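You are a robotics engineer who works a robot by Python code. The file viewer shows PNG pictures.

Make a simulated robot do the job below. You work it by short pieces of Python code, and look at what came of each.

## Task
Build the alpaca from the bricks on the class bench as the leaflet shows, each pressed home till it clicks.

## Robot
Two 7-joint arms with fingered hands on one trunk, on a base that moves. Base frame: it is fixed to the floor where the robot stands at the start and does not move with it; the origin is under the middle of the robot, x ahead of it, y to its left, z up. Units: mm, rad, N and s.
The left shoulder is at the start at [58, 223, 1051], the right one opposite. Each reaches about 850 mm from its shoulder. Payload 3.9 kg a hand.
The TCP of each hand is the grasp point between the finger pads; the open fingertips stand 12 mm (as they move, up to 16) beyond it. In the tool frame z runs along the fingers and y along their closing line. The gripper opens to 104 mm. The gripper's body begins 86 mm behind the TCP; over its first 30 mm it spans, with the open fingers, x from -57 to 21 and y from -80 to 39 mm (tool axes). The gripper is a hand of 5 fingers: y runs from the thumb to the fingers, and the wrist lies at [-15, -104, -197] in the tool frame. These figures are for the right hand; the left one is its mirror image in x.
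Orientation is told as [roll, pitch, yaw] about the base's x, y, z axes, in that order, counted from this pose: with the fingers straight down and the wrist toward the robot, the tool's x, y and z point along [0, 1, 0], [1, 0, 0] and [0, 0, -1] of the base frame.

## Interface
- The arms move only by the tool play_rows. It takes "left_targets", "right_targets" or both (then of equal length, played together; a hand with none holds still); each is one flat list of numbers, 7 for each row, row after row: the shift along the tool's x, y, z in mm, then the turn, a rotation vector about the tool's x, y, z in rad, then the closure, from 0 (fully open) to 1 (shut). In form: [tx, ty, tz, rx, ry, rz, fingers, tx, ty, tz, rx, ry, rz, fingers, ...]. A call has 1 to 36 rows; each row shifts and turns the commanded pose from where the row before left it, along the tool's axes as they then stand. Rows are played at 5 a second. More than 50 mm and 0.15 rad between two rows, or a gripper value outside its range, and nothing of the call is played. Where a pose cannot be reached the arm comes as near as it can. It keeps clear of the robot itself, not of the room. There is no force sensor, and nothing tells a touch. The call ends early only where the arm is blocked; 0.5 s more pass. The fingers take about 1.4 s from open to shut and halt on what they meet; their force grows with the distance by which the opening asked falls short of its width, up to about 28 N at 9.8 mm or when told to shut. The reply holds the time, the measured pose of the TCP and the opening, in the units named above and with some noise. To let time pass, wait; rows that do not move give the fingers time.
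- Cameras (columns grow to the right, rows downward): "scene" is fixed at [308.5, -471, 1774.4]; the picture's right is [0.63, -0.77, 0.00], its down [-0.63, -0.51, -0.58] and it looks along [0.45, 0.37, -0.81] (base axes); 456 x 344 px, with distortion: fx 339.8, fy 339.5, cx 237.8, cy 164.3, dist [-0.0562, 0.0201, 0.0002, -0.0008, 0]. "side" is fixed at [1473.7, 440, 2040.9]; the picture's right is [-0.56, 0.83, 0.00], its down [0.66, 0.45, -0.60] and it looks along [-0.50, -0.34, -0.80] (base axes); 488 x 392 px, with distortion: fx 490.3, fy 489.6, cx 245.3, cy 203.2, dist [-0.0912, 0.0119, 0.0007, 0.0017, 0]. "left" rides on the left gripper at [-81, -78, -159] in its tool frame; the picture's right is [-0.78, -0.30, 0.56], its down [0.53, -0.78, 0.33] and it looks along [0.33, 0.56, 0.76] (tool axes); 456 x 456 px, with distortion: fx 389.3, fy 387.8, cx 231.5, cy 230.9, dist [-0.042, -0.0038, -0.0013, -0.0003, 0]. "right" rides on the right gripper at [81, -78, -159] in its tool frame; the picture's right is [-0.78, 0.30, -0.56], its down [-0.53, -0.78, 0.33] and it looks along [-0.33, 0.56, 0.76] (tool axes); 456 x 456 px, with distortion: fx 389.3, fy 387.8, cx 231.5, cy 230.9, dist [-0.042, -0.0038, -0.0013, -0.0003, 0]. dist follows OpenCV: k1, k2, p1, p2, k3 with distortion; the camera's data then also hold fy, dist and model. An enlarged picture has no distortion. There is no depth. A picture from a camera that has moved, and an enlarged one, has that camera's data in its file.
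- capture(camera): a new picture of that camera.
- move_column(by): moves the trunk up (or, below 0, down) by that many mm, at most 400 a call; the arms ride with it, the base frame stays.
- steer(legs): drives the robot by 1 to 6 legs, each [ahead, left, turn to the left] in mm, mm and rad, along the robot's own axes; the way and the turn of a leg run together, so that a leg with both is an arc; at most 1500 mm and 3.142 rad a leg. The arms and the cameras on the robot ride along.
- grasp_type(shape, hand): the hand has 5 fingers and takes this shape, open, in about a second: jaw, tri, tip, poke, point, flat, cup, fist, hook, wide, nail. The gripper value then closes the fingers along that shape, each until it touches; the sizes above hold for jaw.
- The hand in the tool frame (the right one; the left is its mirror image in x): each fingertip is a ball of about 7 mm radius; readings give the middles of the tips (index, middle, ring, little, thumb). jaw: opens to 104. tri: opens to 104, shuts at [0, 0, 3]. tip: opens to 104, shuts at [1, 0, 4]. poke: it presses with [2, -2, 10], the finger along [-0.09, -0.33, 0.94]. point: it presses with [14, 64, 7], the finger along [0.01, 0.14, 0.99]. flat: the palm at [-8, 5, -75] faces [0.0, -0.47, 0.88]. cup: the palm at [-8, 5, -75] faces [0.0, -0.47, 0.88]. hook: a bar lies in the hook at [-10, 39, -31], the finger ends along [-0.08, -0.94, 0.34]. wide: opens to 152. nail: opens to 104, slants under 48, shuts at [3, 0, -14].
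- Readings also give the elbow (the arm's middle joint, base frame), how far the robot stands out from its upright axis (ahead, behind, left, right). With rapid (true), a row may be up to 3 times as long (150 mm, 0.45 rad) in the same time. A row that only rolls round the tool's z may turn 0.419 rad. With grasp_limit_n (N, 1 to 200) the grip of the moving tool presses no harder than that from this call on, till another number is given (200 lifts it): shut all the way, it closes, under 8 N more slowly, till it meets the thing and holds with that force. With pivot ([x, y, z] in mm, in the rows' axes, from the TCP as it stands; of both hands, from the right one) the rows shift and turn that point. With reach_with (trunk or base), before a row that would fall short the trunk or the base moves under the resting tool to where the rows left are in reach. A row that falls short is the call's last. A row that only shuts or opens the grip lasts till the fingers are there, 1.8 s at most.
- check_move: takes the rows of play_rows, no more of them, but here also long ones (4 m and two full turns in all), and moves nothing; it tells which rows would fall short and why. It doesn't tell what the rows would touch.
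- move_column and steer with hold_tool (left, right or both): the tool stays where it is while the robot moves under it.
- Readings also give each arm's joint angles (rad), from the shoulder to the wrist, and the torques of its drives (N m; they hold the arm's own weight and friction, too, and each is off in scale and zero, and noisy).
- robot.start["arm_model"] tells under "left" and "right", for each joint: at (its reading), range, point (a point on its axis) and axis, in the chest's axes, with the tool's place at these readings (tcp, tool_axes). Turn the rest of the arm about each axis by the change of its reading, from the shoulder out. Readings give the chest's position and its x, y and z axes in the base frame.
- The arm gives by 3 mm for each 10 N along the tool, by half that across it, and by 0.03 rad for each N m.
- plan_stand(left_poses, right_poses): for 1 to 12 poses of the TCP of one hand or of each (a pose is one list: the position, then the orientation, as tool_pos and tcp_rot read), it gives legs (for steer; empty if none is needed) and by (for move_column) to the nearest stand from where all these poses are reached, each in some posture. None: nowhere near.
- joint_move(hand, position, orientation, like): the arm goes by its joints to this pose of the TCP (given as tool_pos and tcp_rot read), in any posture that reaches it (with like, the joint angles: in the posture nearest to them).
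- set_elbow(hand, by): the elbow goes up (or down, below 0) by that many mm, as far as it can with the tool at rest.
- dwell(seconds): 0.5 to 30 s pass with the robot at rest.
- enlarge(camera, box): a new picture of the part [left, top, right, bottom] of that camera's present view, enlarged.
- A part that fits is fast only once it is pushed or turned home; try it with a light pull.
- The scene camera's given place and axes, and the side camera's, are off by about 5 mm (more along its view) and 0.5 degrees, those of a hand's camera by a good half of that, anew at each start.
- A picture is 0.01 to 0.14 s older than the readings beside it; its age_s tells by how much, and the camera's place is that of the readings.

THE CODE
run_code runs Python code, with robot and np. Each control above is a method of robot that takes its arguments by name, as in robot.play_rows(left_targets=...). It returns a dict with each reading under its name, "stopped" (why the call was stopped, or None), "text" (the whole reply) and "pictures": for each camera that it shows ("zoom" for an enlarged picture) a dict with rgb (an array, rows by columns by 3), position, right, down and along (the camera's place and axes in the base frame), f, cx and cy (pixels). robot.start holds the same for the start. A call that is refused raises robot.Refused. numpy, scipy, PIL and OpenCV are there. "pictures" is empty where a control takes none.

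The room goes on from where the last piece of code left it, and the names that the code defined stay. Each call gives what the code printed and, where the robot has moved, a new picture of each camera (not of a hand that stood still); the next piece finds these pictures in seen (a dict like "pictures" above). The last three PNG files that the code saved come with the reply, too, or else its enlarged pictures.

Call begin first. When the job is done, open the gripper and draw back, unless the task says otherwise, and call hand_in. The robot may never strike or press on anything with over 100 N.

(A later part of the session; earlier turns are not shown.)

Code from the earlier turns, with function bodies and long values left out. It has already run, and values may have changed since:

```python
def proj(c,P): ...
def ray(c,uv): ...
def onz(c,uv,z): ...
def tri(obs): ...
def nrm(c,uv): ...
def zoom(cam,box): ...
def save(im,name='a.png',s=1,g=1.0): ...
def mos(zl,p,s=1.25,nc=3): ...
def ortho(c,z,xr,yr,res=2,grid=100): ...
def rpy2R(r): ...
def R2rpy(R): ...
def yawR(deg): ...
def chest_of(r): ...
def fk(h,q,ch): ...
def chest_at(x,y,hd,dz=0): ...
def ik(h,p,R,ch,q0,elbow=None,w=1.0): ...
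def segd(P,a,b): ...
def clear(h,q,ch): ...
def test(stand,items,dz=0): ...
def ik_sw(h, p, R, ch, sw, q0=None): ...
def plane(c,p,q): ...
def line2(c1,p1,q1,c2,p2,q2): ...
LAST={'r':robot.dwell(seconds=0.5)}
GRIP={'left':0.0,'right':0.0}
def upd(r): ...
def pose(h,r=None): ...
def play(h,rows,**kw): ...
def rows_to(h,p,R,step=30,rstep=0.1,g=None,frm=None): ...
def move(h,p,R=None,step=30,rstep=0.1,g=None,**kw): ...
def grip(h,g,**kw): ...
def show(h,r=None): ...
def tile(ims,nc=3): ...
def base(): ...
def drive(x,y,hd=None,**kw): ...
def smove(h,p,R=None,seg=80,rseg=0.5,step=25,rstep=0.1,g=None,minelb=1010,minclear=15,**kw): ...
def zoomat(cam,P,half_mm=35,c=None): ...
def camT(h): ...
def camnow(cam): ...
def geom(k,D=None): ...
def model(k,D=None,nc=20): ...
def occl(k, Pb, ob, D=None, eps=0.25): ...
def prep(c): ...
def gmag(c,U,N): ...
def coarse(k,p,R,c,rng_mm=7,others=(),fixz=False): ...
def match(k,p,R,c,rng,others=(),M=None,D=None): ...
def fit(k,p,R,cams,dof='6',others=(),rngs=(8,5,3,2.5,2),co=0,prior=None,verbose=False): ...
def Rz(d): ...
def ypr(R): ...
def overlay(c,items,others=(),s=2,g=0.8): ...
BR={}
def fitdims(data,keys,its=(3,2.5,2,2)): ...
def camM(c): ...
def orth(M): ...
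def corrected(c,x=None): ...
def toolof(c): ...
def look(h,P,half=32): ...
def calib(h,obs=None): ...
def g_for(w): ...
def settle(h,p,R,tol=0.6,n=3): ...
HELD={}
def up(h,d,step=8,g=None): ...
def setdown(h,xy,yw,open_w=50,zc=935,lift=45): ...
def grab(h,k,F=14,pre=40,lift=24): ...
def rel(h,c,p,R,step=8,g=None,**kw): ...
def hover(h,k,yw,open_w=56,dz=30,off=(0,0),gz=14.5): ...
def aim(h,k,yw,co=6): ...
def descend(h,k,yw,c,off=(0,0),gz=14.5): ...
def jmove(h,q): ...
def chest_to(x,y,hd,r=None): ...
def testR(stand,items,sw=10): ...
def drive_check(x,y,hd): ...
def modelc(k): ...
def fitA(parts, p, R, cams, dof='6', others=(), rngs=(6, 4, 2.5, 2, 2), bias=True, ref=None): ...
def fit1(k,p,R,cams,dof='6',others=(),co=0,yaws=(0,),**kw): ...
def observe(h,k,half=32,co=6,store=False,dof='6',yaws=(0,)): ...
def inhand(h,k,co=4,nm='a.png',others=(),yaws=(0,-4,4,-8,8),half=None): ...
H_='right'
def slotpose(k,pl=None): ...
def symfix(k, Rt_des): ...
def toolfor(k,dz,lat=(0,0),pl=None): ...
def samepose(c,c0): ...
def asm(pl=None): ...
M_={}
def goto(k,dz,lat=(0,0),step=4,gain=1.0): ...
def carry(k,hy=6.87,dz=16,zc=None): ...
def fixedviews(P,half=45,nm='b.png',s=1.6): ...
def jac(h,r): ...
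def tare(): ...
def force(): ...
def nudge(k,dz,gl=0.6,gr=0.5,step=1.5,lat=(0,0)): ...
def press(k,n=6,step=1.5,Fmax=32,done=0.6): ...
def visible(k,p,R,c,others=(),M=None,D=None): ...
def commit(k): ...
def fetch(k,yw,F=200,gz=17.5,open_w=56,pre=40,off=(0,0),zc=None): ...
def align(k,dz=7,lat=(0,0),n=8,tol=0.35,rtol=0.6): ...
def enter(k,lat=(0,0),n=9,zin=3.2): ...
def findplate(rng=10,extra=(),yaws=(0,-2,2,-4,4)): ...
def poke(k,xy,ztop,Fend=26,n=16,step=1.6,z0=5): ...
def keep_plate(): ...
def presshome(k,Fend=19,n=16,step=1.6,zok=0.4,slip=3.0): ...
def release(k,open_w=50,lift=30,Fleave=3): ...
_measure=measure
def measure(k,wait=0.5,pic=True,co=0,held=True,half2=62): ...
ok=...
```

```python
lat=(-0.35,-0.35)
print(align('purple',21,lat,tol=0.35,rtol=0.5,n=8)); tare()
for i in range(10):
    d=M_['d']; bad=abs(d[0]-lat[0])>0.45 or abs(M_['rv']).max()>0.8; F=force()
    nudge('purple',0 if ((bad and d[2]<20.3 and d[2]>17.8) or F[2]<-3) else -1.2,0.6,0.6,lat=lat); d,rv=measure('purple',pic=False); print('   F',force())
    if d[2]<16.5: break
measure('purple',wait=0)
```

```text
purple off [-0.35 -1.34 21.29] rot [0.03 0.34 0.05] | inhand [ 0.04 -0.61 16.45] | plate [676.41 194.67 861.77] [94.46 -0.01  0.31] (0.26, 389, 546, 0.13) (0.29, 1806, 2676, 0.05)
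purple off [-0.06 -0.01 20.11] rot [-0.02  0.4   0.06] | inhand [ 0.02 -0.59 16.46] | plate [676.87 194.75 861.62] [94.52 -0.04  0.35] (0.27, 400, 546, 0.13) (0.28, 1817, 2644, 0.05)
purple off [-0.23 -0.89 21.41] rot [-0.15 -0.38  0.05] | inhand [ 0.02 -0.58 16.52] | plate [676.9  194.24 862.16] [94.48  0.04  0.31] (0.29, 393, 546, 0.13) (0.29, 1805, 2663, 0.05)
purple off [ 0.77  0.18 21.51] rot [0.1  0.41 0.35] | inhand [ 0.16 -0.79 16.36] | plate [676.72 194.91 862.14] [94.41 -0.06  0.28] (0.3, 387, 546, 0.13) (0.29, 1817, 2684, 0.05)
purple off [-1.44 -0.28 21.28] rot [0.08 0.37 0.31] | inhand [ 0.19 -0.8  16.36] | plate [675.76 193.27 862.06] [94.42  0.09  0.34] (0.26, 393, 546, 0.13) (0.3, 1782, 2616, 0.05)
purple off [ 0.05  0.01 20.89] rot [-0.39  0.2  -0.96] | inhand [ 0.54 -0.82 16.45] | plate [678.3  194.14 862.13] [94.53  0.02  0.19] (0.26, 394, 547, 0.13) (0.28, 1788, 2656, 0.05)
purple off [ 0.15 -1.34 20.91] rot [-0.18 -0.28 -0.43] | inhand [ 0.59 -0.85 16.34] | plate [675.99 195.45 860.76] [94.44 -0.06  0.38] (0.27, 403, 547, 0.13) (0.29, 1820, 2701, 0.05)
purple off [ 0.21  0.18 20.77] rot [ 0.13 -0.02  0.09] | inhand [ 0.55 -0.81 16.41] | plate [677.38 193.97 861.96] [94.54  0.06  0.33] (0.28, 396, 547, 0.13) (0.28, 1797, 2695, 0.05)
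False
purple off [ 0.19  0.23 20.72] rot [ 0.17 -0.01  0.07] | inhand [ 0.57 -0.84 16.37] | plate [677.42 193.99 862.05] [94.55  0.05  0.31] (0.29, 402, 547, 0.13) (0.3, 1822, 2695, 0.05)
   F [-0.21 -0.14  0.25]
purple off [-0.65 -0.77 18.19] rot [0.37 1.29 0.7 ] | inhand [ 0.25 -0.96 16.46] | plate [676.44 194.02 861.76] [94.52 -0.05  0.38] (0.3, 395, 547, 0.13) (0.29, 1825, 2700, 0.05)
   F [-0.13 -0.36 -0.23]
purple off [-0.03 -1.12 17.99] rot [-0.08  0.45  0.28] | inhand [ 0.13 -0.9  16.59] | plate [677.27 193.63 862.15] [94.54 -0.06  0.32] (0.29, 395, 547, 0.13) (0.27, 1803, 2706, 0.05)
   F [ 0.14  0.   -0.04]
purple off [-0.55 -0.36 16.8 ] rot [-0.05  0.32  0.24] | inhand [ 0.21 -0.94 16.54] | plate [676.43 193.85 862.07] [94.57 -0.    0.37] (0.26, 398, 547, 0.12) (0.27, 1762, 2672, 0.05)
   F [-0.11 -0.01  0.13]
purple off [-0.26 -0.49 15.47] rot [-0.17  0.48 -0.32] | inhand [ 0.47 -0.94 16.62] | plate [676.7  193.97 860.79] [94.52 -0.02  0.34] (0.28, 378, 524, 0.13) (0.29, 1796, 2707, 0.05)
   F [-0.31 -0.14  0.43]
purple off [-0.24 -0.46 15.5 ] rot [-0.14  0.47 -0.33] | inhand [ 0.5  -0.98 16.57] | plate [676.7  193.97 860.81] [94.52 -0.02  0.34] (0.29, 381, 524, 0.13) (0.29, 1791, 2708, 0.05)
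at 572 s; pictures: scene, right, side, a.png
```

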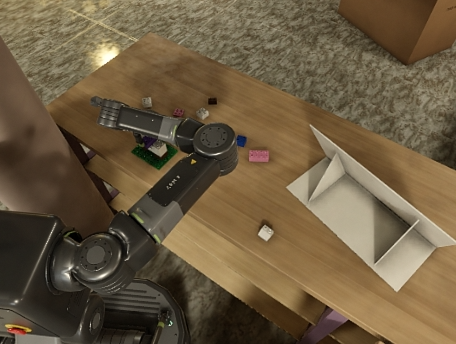

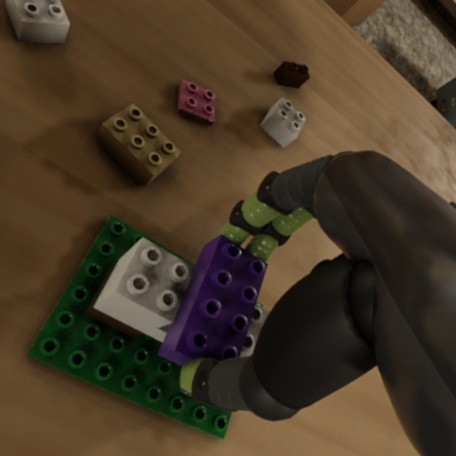

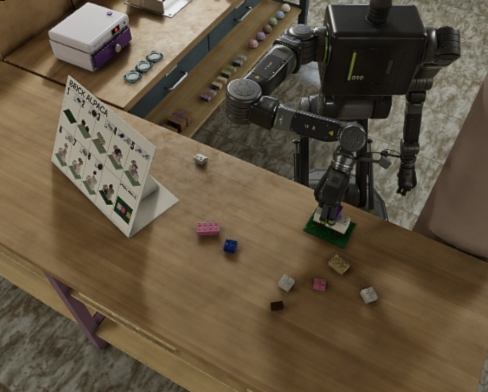

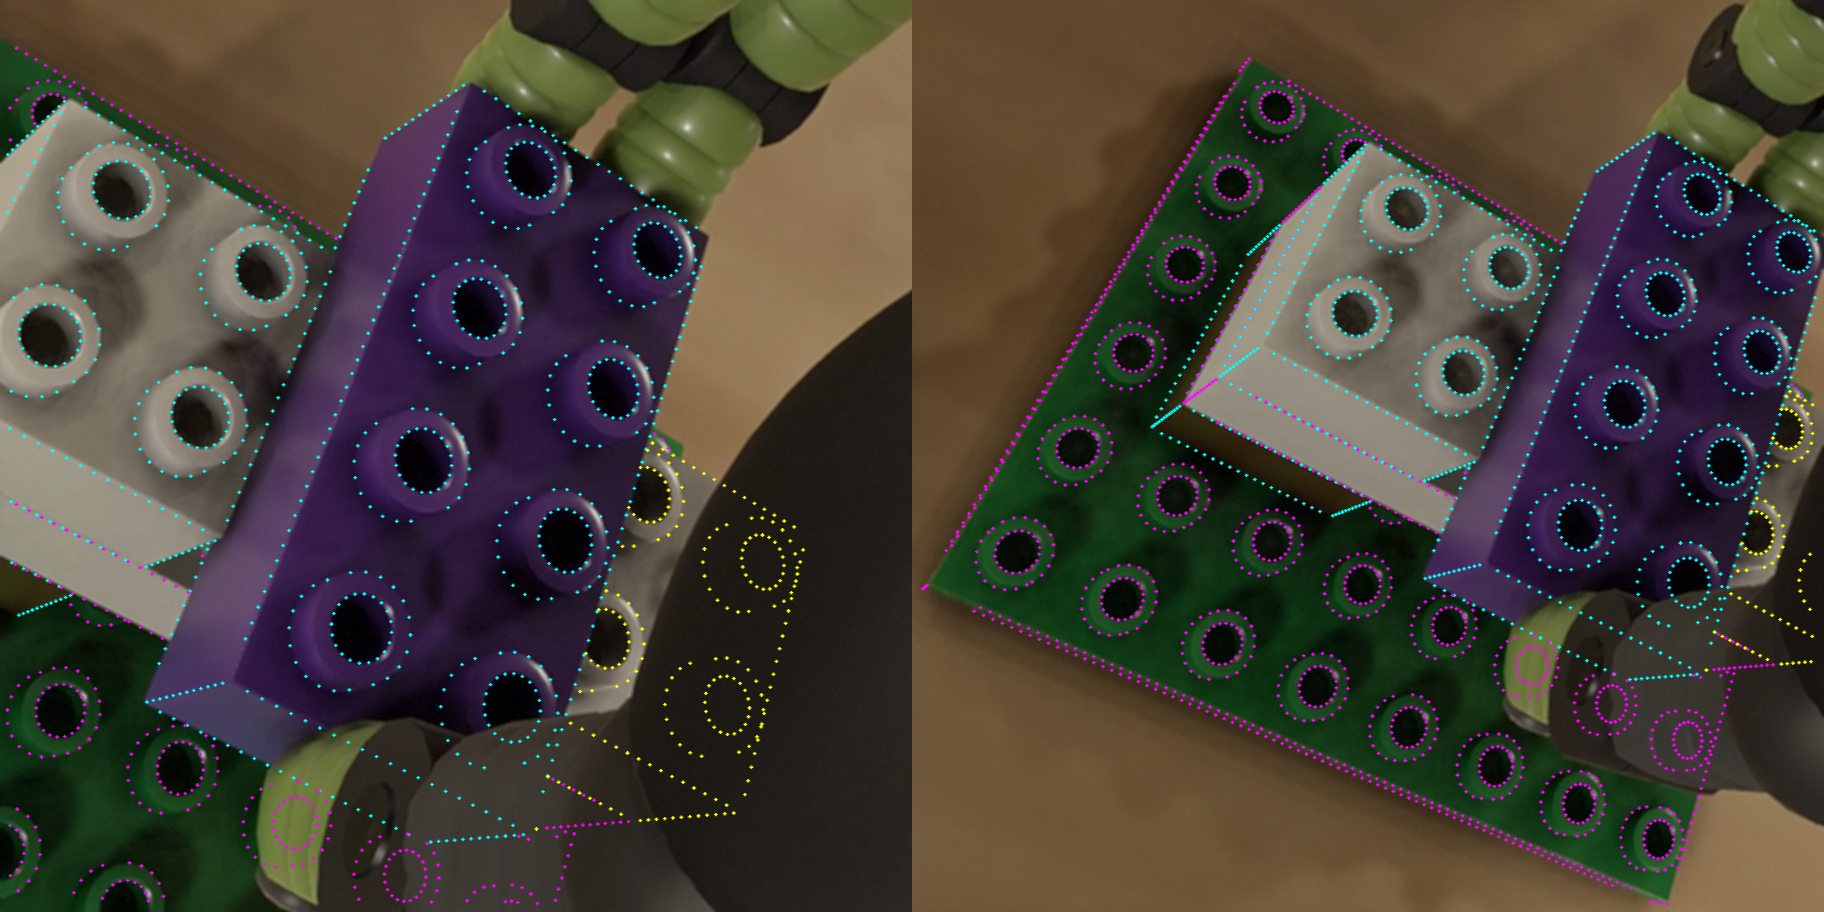

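```python
for i in range(6):
    nudge('purple',-2.4,0.5,0.5,lat=lat); keep_plate(); d,rv=measure('purple',pic=False); F=force(); print('   F',F)
    if d[2]<7.2 or F[2]<-5: break
ok=F[2]>-5 and enter('purple',lat,zin=3.2); print(ok)
if ok:
    ok,F=presshome('purple'); print(ok,F)
    if ok: release('purple',open_w=82)
```

```text
purple off [-0.68 -0.12 13.85] rot [-0.   -0.05 -0.23] | inhand [ 0.55 -0.95 16.61] | plate [676.28 192.34 860.97] [94.43 -0.03  0.4 ] (0.3, 376, 524, 0.13) (0.29, 1765, 2717, 0.05)
   F [-0.06 -0.26 -0.1 ]
purple off [-0.5  -0.65 11.33] rot [ 0.03  0.1  -0.24] | inhand [ 0.48 -0.94 16.63] | plate [676.55 193.24 862.25] [94.37 -0.    0.28] (0.29, 383, 524, 0.13) (0.29, 1819, 2769, 0.05)
   F [-0.22 -0.12  0.34]
purple off [-0.12 -0.08  9.26] rot [0.06 0.03 0.32] | inhand [ 0.19 -1.07 16.57] | plate [677.35 193.07 861.89] [94.42 -0.07  0.43] (0.32, 376, 522, 0.13) (0.31, 1801, 2785, 0.05)
   F [-0.27  0.02  0.26]
purple off [-0.01 -0.17  6.66] rot [0.08 0.01 0.31] | inhand [ 0.18 -1.05 16.61] | plate [677.21 193.33 861.56] [94.43 -0.07  0.35] (0.29, 371, 520, 0.13) (0.3, 1779, 2807, 0.05)
   F [-0.09 -0.08  0.04]
purple off [ 0.03 -0.2   5.5 ] rot [0.09 0.03 0.3 ] | inhand [ 0.18 -1.07 16.59] | plate [676.5  193.18 862.36] [94.42 -0.06  0.37] (0.29, 372, 520, 0.13) (0.3, 1762, 2815, 0.05)
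   F [-0.21  0.05  0.05]
purple off [-0.5  -1.27  4.07] rot [-0.3  -0.22 -0.27] | inhand [ 0.13 -1.05 16.59] | plate [677.23 192.53 862.1 ] [94.24 -0.05  0.36] (0.3, 372, 520, 0.13) (0.29, 1786, 2802, 0.05)
   F [-0.01 -0.21  0.12]
purple off [-0.35 -0.16  3.04] rot [ 0.07  0.03 -0.02] | inhand [ 0.2  -1.08 16.4 ] | plate [677.57 192.05 863.03] [93.75 -0.01  0.26] (0.31, 383, 521, 0.13) (0.3, 1764, 2803, 0.05)
   F [-0.79 -0.31 -1.96]
True
purple off [-0.36 -0.2   2.77] rot [0.06 0.23 0.06] | inhand [ 0.07 -1.14 16.25] | plate [677.49 192.08 863.04] [93.79 -0.03  0.28] (0.28, 384, 521, 0.13) (0.3, 1772, 2811, 0.05)
   tot 1.6 F [-0.14  0.51 -4.17] open 50.3
purple off [-0.38 -0.21  2.51] rot [0.07 0.27 0.42] | inhand [-0.34 -1.18 16.18] | plate [677.81 191.62 861.53] [93.84 -0.02  0.3 ] (0.28, 380, 520, 0.13) (0.31, 1756, 2813, 0.05)
   tot 3.2 F [ 0.25  0.33 -5.72] open 50.3
purple off [-0.37 -0.21  2.38] rot [-0.03  0.4   0.6 ] | inhand [-0.52 -1.2  16.05] | plate [677.76 191.67 861.49] [93.83 -0.02  0.32] (0.29, 371, 519, 0.13) (0.3, 1726, 2756, 0.05)
   tot 4.8 F [ 0.38  1.2  -7.8 ] open 50.3
purple off [-0.43 -0.24  0.35] rot [0.07 0.39 0.54] | inhand [-0.6  -1.21 16.16] | plate [676.15 192.28 861.71] [93.87  0.02  0.46] (0.32, 378, 519, 0.13) (0.3, 1713, 2802, 0.05)
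   tot 6.4 F [ 0.4   1.64 -6.38] open 50.3
purple off [-0.44 -0.26  0.23] rot [-0.06  0.55  0.48] | inhand [-0.6  -1.12 16.11] | plate [676.17 192.23 861.63] [93.9   0.02  0.46] (0.34, 368, 519, 0.13) (0.32, 1730, 2802, 0.05)
   tot 8.0 F [-0.79  0.79 -7.21] open 50.3
purple off [-0.31 -0.18 -0.37] rot [-0.02  0.45  0.14] | inhand [-0.53 -1.3  15.88] | plate [676.98 193.56 862.13] [93.83 -0.09  0.25] (0.26, 362, 519, 0.13) (0.32, 1716, 2817, 0.05)
   tot 9.6 F [ 0.87  1.99 -9.45] open 49.9
purple off [-0.32 -0.2  -0.4 ] rot [-0.03  0.44  0.16] | inhand [-0.51 -1.24 15.77] | plate [677.02 193.6  862.17] [93.83 -0.1   0.23] (0.26, 358, 519, 0.13) (0.32, 1734, 2814, 0.05)
   tot 11.2 F [ -0.29   1.59 -10.92] open 49.9
purple off [-0.32 -0.18 -0.4 ] rot [-0.01  0.45  0.15] | inhand [-0.6  -1.31 15.42] | plate [677.52 192.86 861.74] [93.87 -0.17  0.34] (0.27, 349, 519, 0.13) (0.31, 1710, 2811, 0.05)
   tot 12.8 F [  0.08   2.38 -16.16] open 49.9
purple off [-0.3  -0.16 -0.35] rot [0.02 0.42 0.12] | inhand [-0.56 -1.27 15.25] | plate [677.6  192.84 861.66] [93.88 -0.17  0.31] (0.26, 351, 520, 0.13) (0.32, 1712, 2798, 0.05)
   tot 14.4 F [ -1.18   1.66 -17.86] open 49.9
purple off [-0.33 -0.16 -0.39] rot [0.03 0.46 0.12] | inhand [-0.89 -1.33 15.09] | plate [677.58 192.82 861.67] [93.89 -0.17  0.29] (0.28, 354, 519, 0.13) (0.3, 1730, 2812, 0.05)
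   tot 16.0 F [  0.05   4.09 -20.49] open 50.0
True 20.494784060613963
F [-2.19  1.51 -5.82]
purple off [-0.33 -0.18 -0.34] rot [-0.03  0.47  0.13] | inhand [-0.62 -1.13 15.95] | plate [676.94 192.19 861.34] [93.91 -0.1   0.3 ] (0.25, 355, 519, 0.13) (0.31, 1704, 2801, 0.05)
purple off [-0.26 -0.11 -0.37] rot [-0.02  0.31  0.13] | inhand [-0.74 -1.31 41.83] | plate [677.33 192.58 861.98] [94.01 -0.09  0.35] (0.23, 385, 521, 0.11) (0.3, 1955, 2994, 0.05)
at 596 s; pictures: scene, right, side, a.png
```

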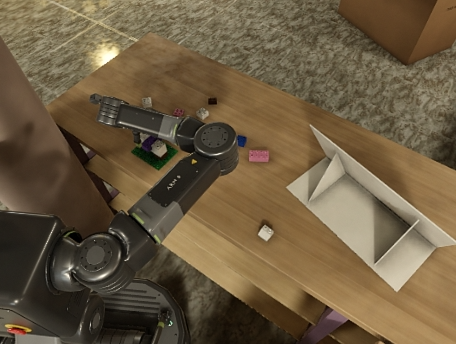

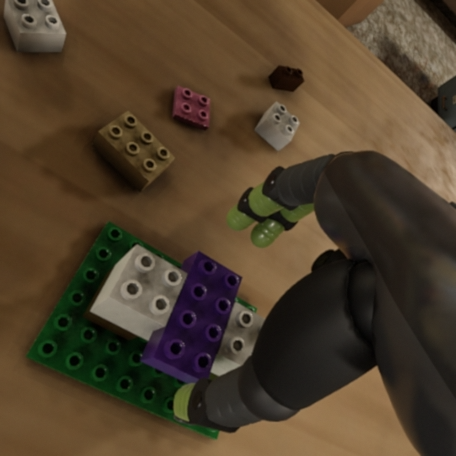

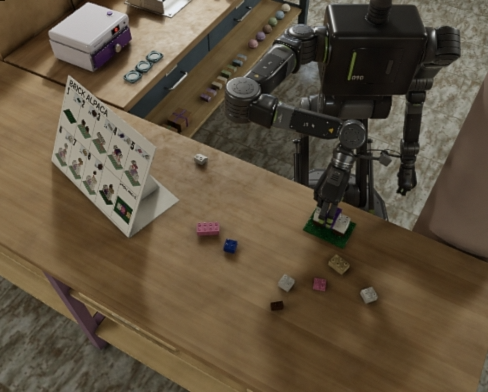

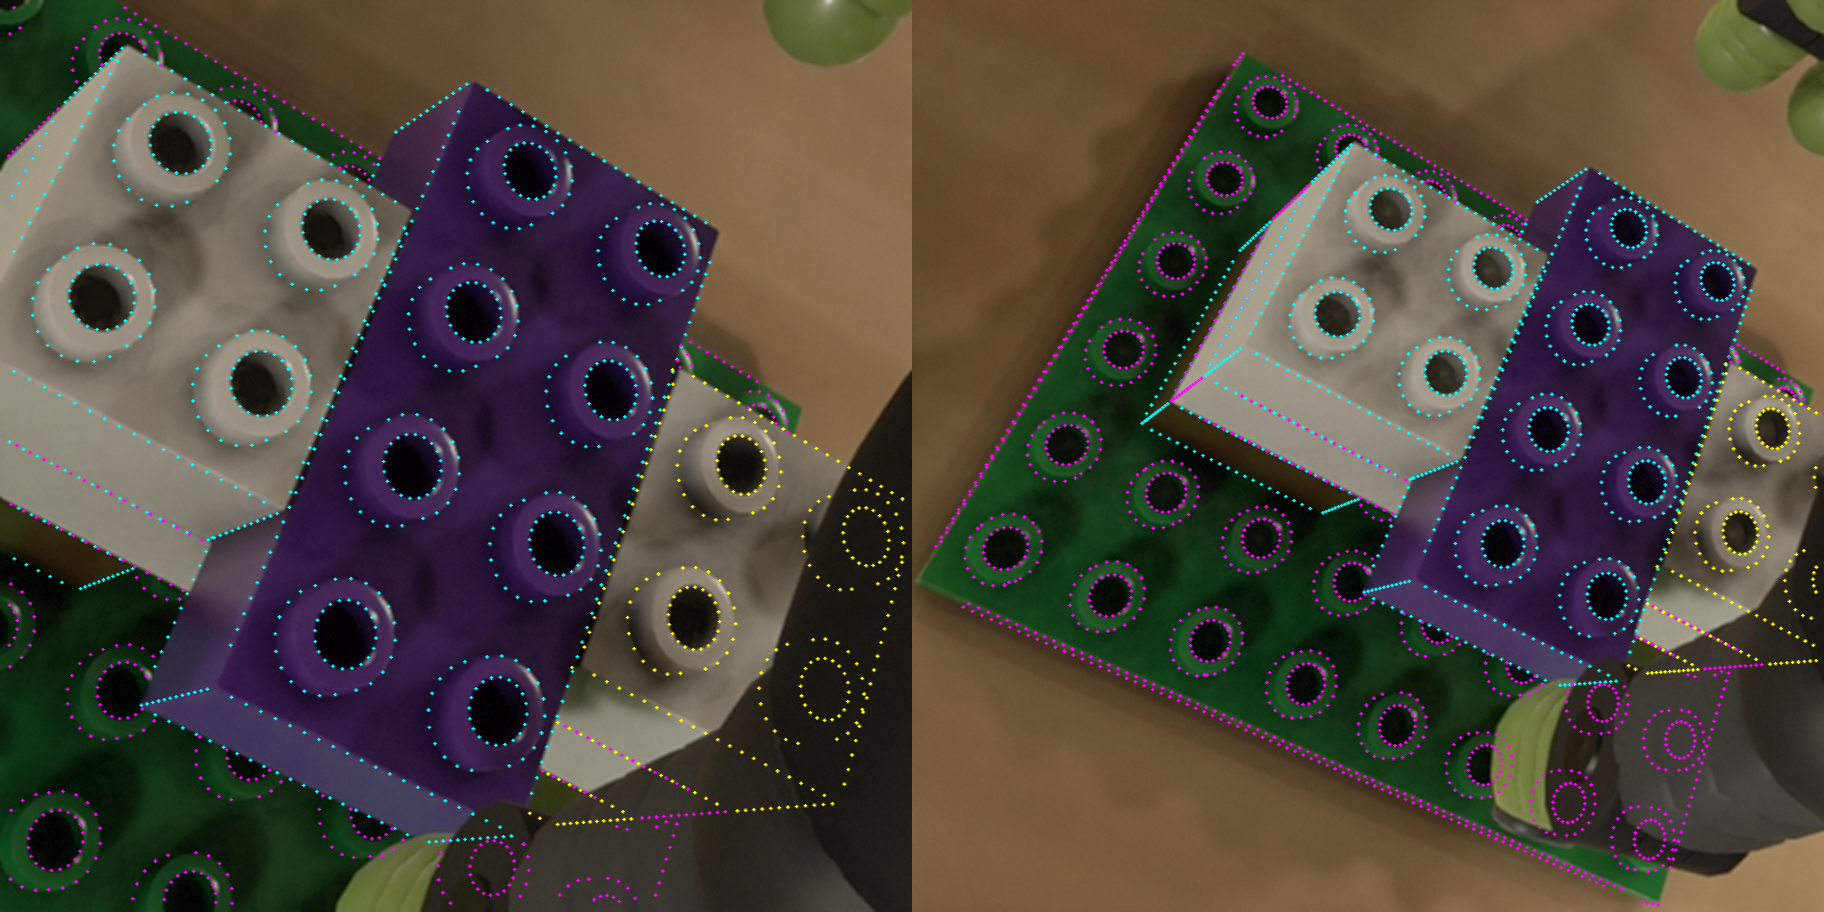

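```python
commit('purple')
up(H_,10,10); p=BR['pink'][0]; smove(H_,[p[0],p[1],pose(H_)[0][2]],yawR(24),g=g_for(46))
yw,c=hover(H_,'pink',24,open_w=46,gz=12,dz=24)
Rt=rpy2R(np.radians([0,-1.5,yw])); p=BR['pink'][0]+[0,0,17]; rel(H_,c,p,Rt,6)
yw,c=aim(H_,'pink',yw,co=3); p=BR['pink'][0]+[0,0,14.5]; rel(H_,c,p,Rt,4); upd(robot.dwell(seconds=0.5)); tare()
for i in range(8):
    up(H_,-0.9,1); yw,c=aim(H_,'pink',yw,co=2); pt,Rt_=toolof(c); F=force(); ft=np.array(LAST['r']['right_fingertips'])[[0,1,4]]
    print('   tcp over plate',pt-BR['pink'][0],'F',F,'ball z',((ft@Rt_.T)+pt-BR['pink'][0])[:,2])
    if F[2]<-1.3: break
save(tile([look(H_,BR['pink'][0],42)['rgb'],zoomat('side',BR['pink'][0],40)['rgb']],2),'b.png',1.7,0.8)
```

```text
pink [855.2  259.49 860.77] [114.14   0.     0.  ] (0.33, 242, 297, 0.21)
  pink [856.75 259.26 860.46] [114.06   0.     0.  ] (0.42, 246, 296, 0.2)
  pink [856.23 257.73 861.8 ] [114.16   0.     0.  ] (0.45, 231, 296, 0.21)
   tcp over plate [-1.97  0.31 15.48] F [ 0.18 -0.47  0.46] ball z [12.45 12.25 11.91]
  pink [856.58 259.22 861.31] [114.13   0.     0.  ] (0.44, 233, 295, 0.21)
   tcp over plate [-1.97  1.4  13.92] F [ 0.11 -0.49  0.46] ball z [10.88 10.66 10.37]
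  pink [855.16 260.66 861.29] [114.14   0.     0.  ] (0.46, 242, 295, 0.21)
   tcp over plate [-1.06  0.47 13.39] F [ 0.28 -0.26  0.09] ball z [10.37 10.17  9.82]
  pink [856.04 258.27 861.54] [114.13   0.     0.  ] (0.5, 235, 295, 0.21)
   tcp over plate [-1.65  0.24 12.16] F [ 0.39 -0.04  0.17] ball z [9.09 8.87 8.64]
  pink [855.99 258.19 861.67] [114.13   0.     0.  ] (0.38, 236, 295, 0.21)
   tcp over plate [-1.18  0.67 11.64] F [ 0.24 -0.35  0.29] ball z [8.57 8.35 8.11]
  pink [856.02 260.85 861.81] [114.16   0.     0.  ] (0.41, 239, 295, 0.2)
   tcp over plate [-1.06  0.78 11.69] F [-0.5  -1.16 -2.  ] ball z [8.62 8.39 7.89]
at 611 s; pictures: scene, right, side, a.png, b.png
```

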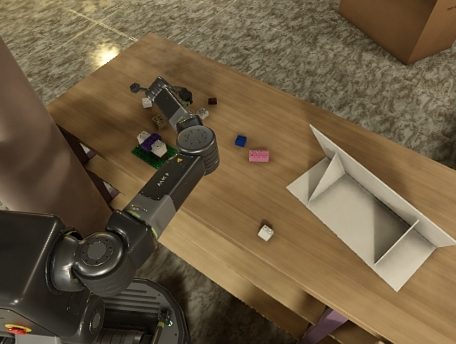

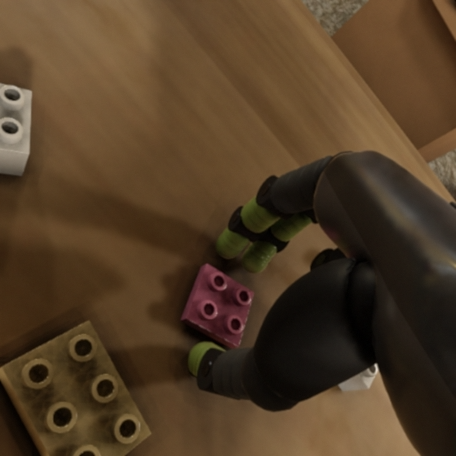

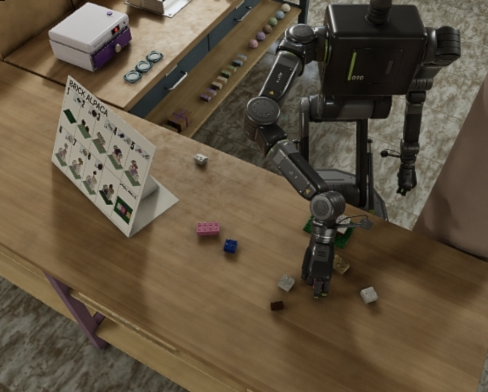

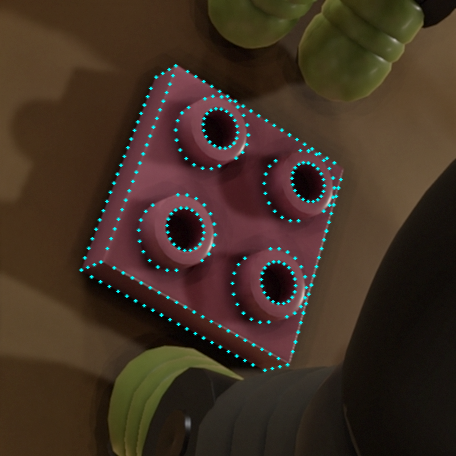

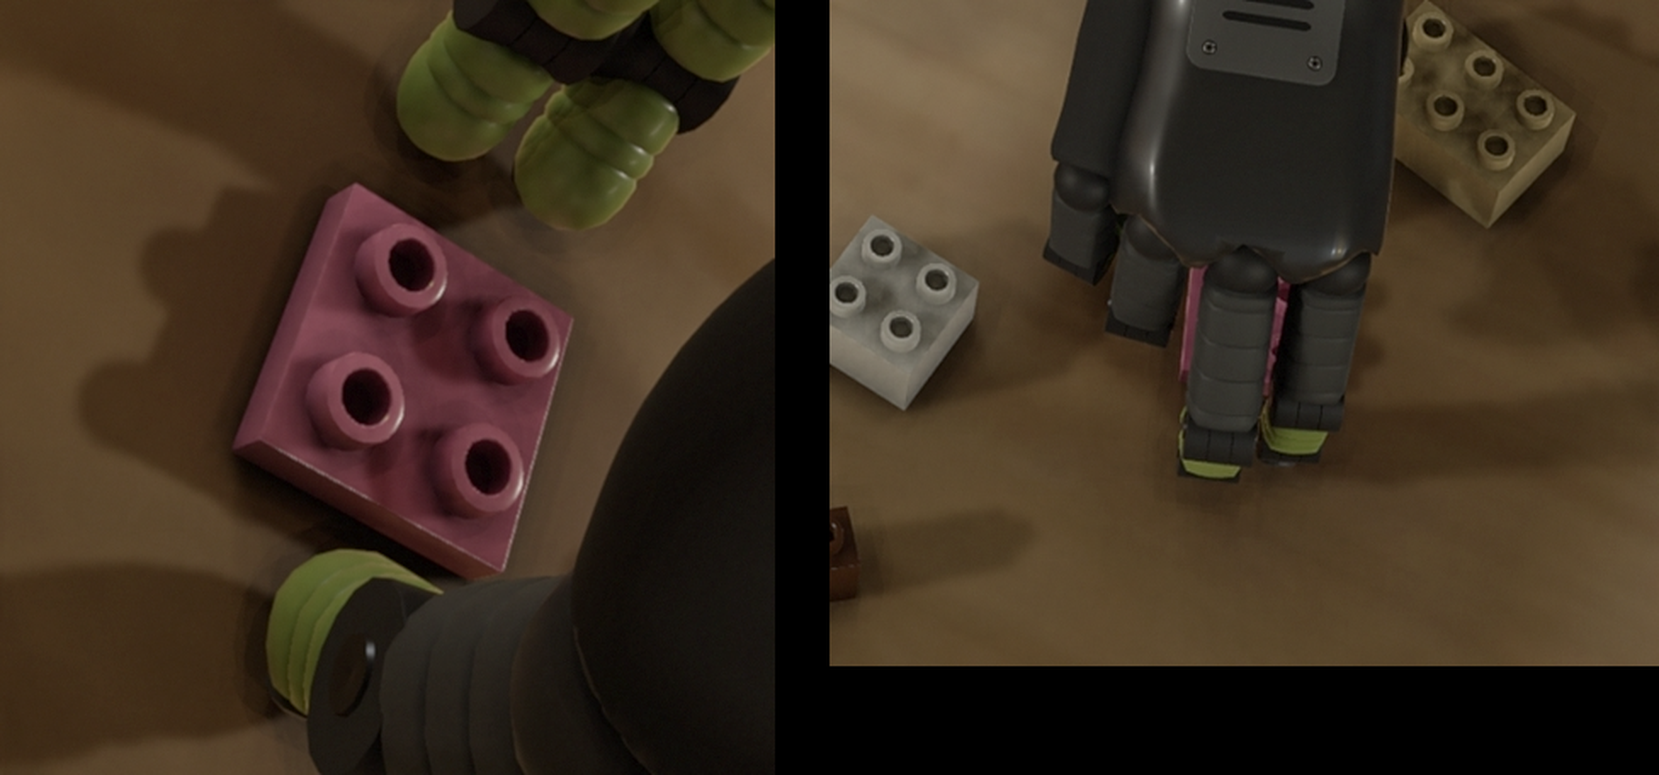

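```python
pt,Rt=toolof(c); p,R=BR['pink']; HELD[H_]=('pink',Rt.T@(p-pt),Rt.T@R)
grip(H_,g_for(37)); r=grip(H_,1.0,grasp_limit_n=9); print(r['right_opening'],r['right_fingertips'],force())
upd(robot.dwell(seconds=0.5)); inhand(H_,'pink',nm='b.png')
up(H_,4,2); up(H_,12,4); upd(robot.dwell(seconds=0.5)); _=inhand(H_,'pink'); print(LAST['r']['right_opening'],LAST['r']['right_fingertips'])
```

```text
23.5 [[7.9, 18.4, 4.2], [-9.1, 17.2, 4.5], [-24.7, -6.9, -57.3], [-35.2, -7.9, -64.5], [0.2, -21.6, 2.5]] [ 0.97 -0.3  -3.23]
 held pink tool [-0.8  -0.71 12.79] world [853.98 259.68 861.49] [111.96   0.66   0.23] (0.38, 200, 297, 0.22)
 held pink tool [-2.98 -2.54 18.44] world [853.75 256.31 868.42] [106.05   1.69   0.57] (0.61, 91, 298, 0.37)
0.1 [[9.3, 4.2, 3.8], [-8.0, 4.0, 2.7], [-24.6, -7.6, -57.2], [-36.3, -7.5, -63.1], [-0.3, -4.4, 3.4]]
at 616 s; pictures: scene, right, side, b.png, a.png
```

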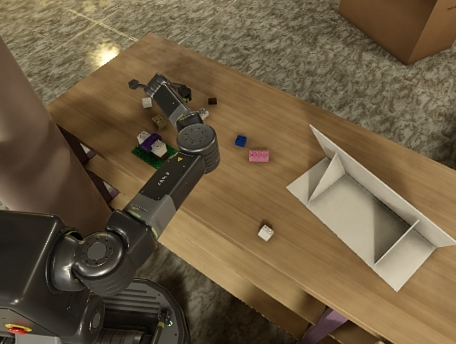

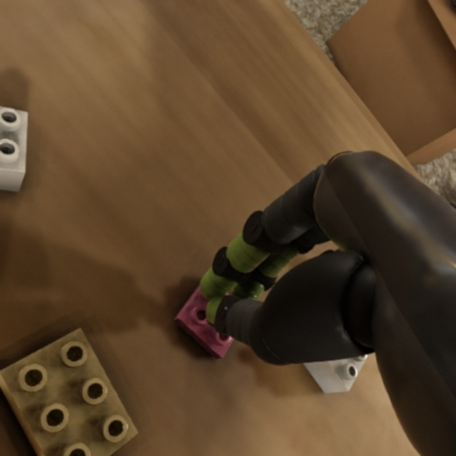

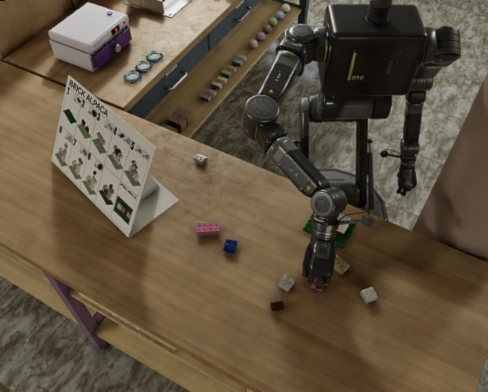

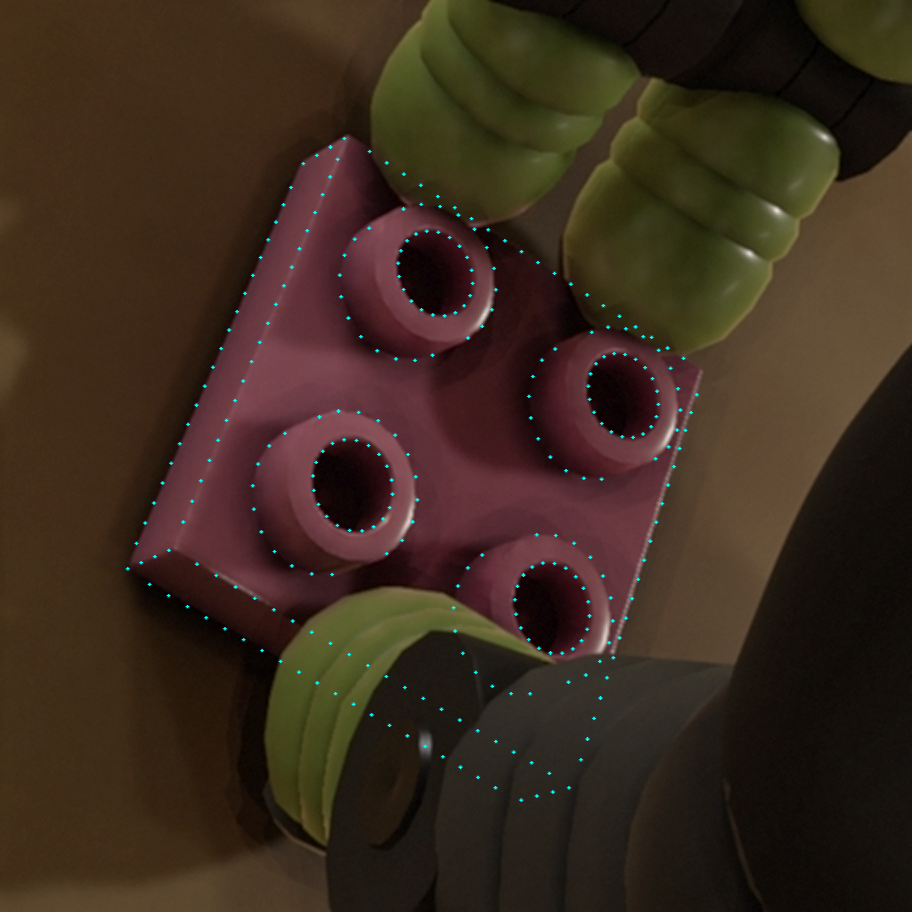

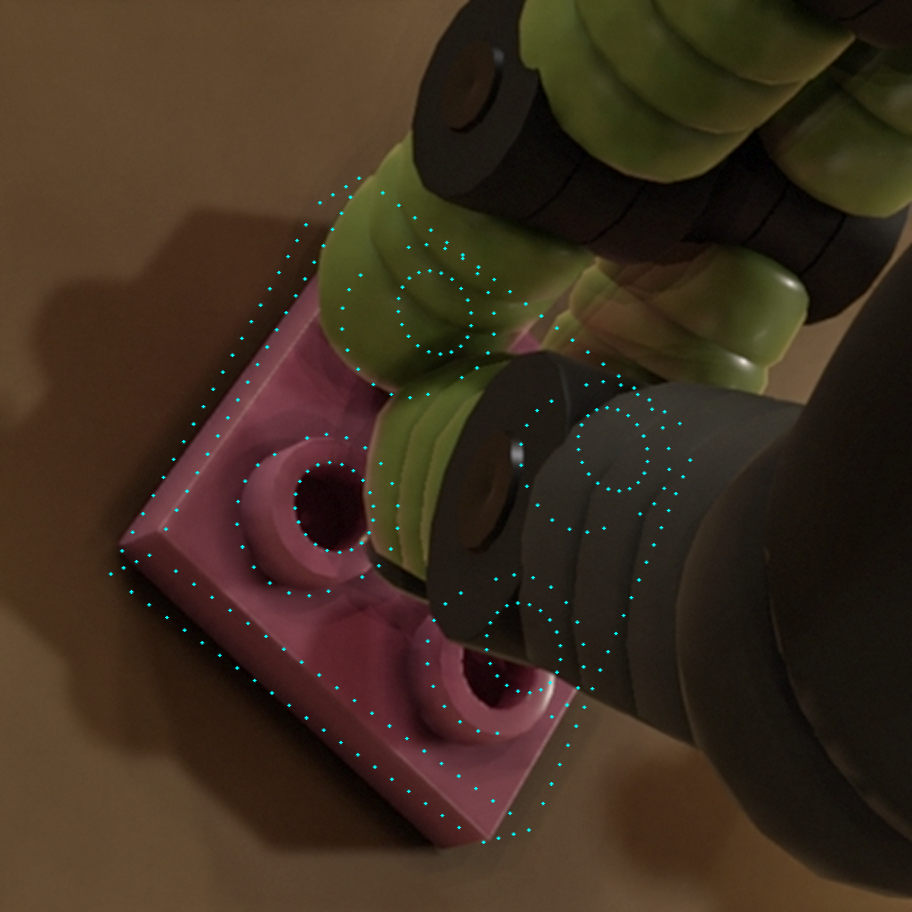

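```python
up(H_,30,10); r=upd(robot.grasp_type(shape='nail',hand=H_)); GRIP[H_]=0.0
r=grip(H_,0.6); print(r['right_opening'],r['right_fingertips'])
upd(robot.dwell(seconds=0.5))
BR['pink']=(BR['pink'][0],Rz(104))
p,R,c=observe(H_,'pink',co=8,dof='4',yaws=(0,-6,6,-12)); BR['pink']=(p,R); save(overlay(c,[('pink',p,R)]),'a.png')
yw=ypr(R)[0]-90; ft=np.array(LAST['r']['right_fingertips']); mid=0.5*(ft[0]+ft[4]); print(mid)
Rt=yawR(yw); rel(H_,c,p+[0,0,22]-Rt@mid,Rt,8); yw,c=aim(H_,'pink',yw,co=3); show(H_)
save(tile([look(H_,BR['pink'][0]+[0,0,10],45)['rgb'],zoomat('side',BR['pink'][0]+[0,0,10],40)['rgb']],2),'b.png',1.7,0.8)
```

```text
41.3 [[1.2, 27.6, -14.3], [-9.4, -4.5, -46.7], [-24.7, -7.2, -55.1], [-35.9, -8.7, -62.1], [1.3, -29.0, -15.4]]
  pink [856.65 254.03 861.8 ] [99.57  0.    0.  ] (0.3, 252, 297, 0.21)
[  1.25  -0.7  -14.85]
  pink [858.51 254.92 861.22] [99.45  0.    0.  ] (0.41, 203, 296, 0.21)
right pos [858.2, 257.2, 869.3] rot [-0.06 -0.46  9.57] open 41.4 elbow [637.2, -48.4, 1116.4] q [ 1.54  0.4  -1.7   1.02  0.96 -1.13  1.27] clear [251, 241] t 623.0
at 623 s; pictures: scene, right, side, a.png, b.png
```

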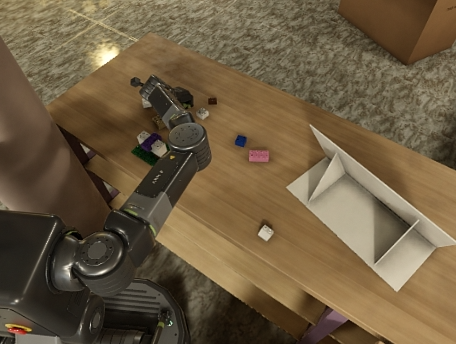

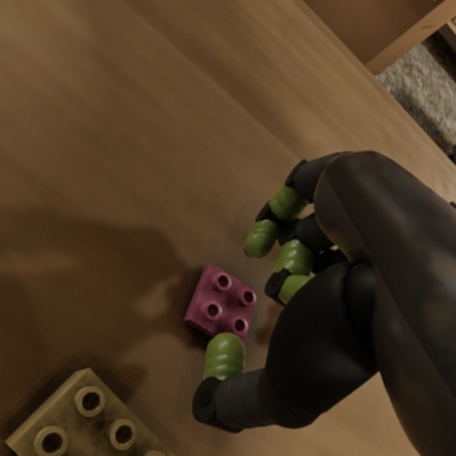

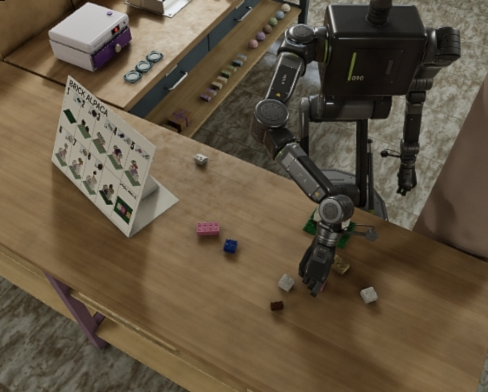

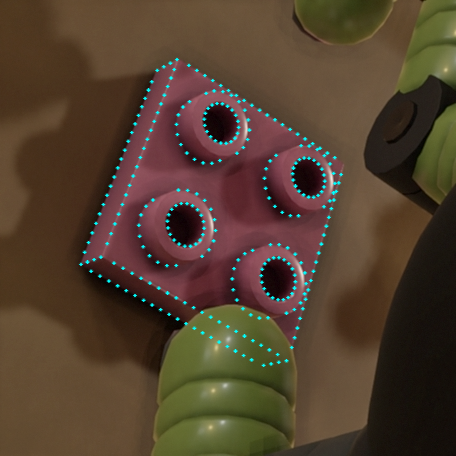

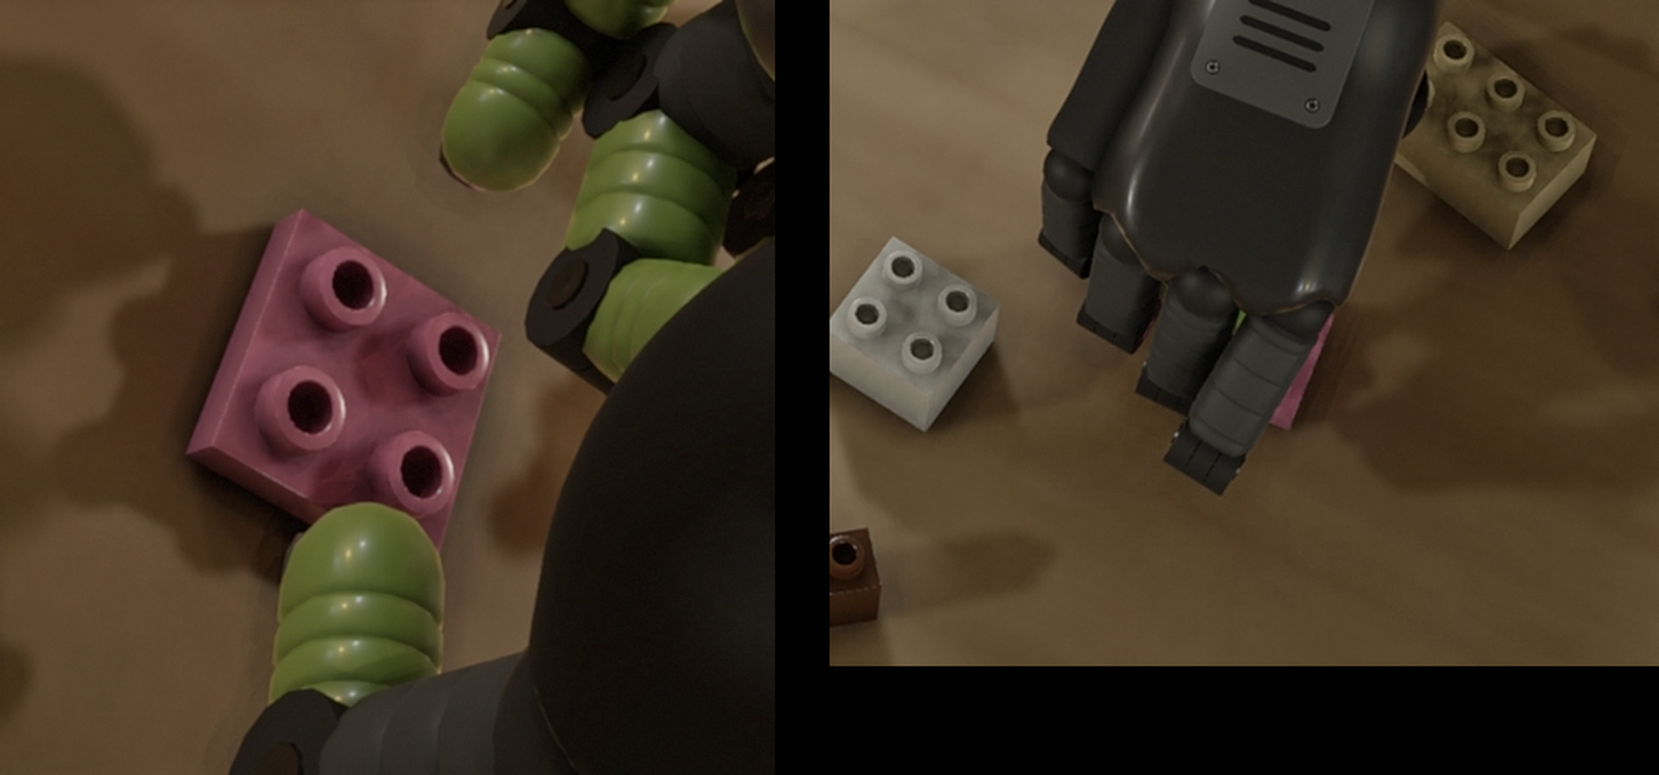

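```python
Rt=yawR(yw); rel(H_,c,BR['pink'][0]+[0,0,13]-Rt@mid,Rt,5); yw,c=aim(H_,'pink',yw,co=3)
Rt=yawR(yw); rel(H_,c,BR['pink'][0]+[0,0,12]-Rt@mid,Rt,5); upd(robot.dwell(seconds=0.5)); tare()
for i in range(9):
    up(H_,-0.9,1); yw,c=aim(H_,'pink',yw,co=2); pt,Rt_=toolof(c); F=force(); ft=np.array(LAST['r']['right_fingertips'])[[0,4]]
    print('   F',F,'balls',((ft@Rt_.T)+pt-BR['pink'][0]).ravel())
    if F[2]<-1.8: break
pt,Rt=toolof(c); p,R=BR['pink']; HELD[H_]=('pink',Rt.T@(p-pt),Rt.T@R)
r=grip(H_,1.0,grasp_limit_n=5); print(r['right_opening'],r['right_fingertips'],force())
inhand(H_,'pink',nm='b.png')
up(H_,16,8); upd(robot.dwell(seconds=0.5)); _=inhand(H_,'pink'); print(LAST['r']['right_opening'],LAST['r']['right_fingertips'])
```

```text
pink [857.6  254.8  860.26] [99.53  0.    0.  ] (0.43, 205, 296, 0.21)
  pink [857.21 254.26 861.77] [99.29  0.    0.  ] (0.39, 216, 296, 0.17)
   F [-0.1  -0.15  0.14] balls [ 27.38   2.8    9.55 -28.43  -6.57  10.86]
  pink [857.36 254.75 861.1 ] [99.36  0.    0.  ] (0.46, 218, 296, 0.19)
   F [-0.01  0.09 -0.02] balls [ 26.34   3.46   8.37 -29.47  -5.9    9.71]
  pink [857.25 254.75 861.2 ] [99.36  0.    0.  ] (0.47, 218, 296, 0.2)
   F [-0.02 -0.07  0.15] balls [ 26.35   3.48   8.37 -29.47  -5.88   9.7 ]
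  pink [857.61 254.27 861.03] [99.39  0.    0.  ] (0.35, 233, 295, 0.17)
   F [ 0.24 -0.02 -0.36] balls [ 26.83   2.28   7.88 -28.99  -7.05   9.27]
  pink [858.24 255.02 862.75] [99.36  0.    0.  ] (0.52, 198, 296, 0.22)
   F [-0.24 -0.12 -0.37] balls [ 26.44   3.73   6.95 -29.38  -5.61   8.13]
  pink [857.92 255.54 861.42] [99.4  0.   0. ] (0.39, 221, 296, 0.17)
   F [-0.35 -1.16 -2.51] balls [ 26.65   2.86   6.31 -29.16  -6.59   7.43]
28.9 [[1.8, 19.2, -14.4], [-9.2, -3.1, -49.1], [-25.2, -7.3, -57.9], [-35.3, -8.2, -63.4], [2.1, -22.9, -16.4]] [-0.17  0.13 -1.59]
 held pink tool [ 3.35 -0.47 -8.03] world [855.84 254.16 860.68] [99.96  0.6  -0.29] (0.42, 207, 296, 0.19)
 held pink tool [ 3.57  0.54 -7.02] world [857.68 257.26 875.93] [99.29  4.56 -1.01] (0.32, 229, 298, 0.18)
27.0 [[1.8, 19.2, -14.4], [-9.0, -2.0, -57.3], [-24.5, -4.9, -64.0], [-36.3, -5.1, -69.3], [1.8, -22.1, -15.3]]
at 634 s; pictures: scene, right, side, b.png, a.png
```

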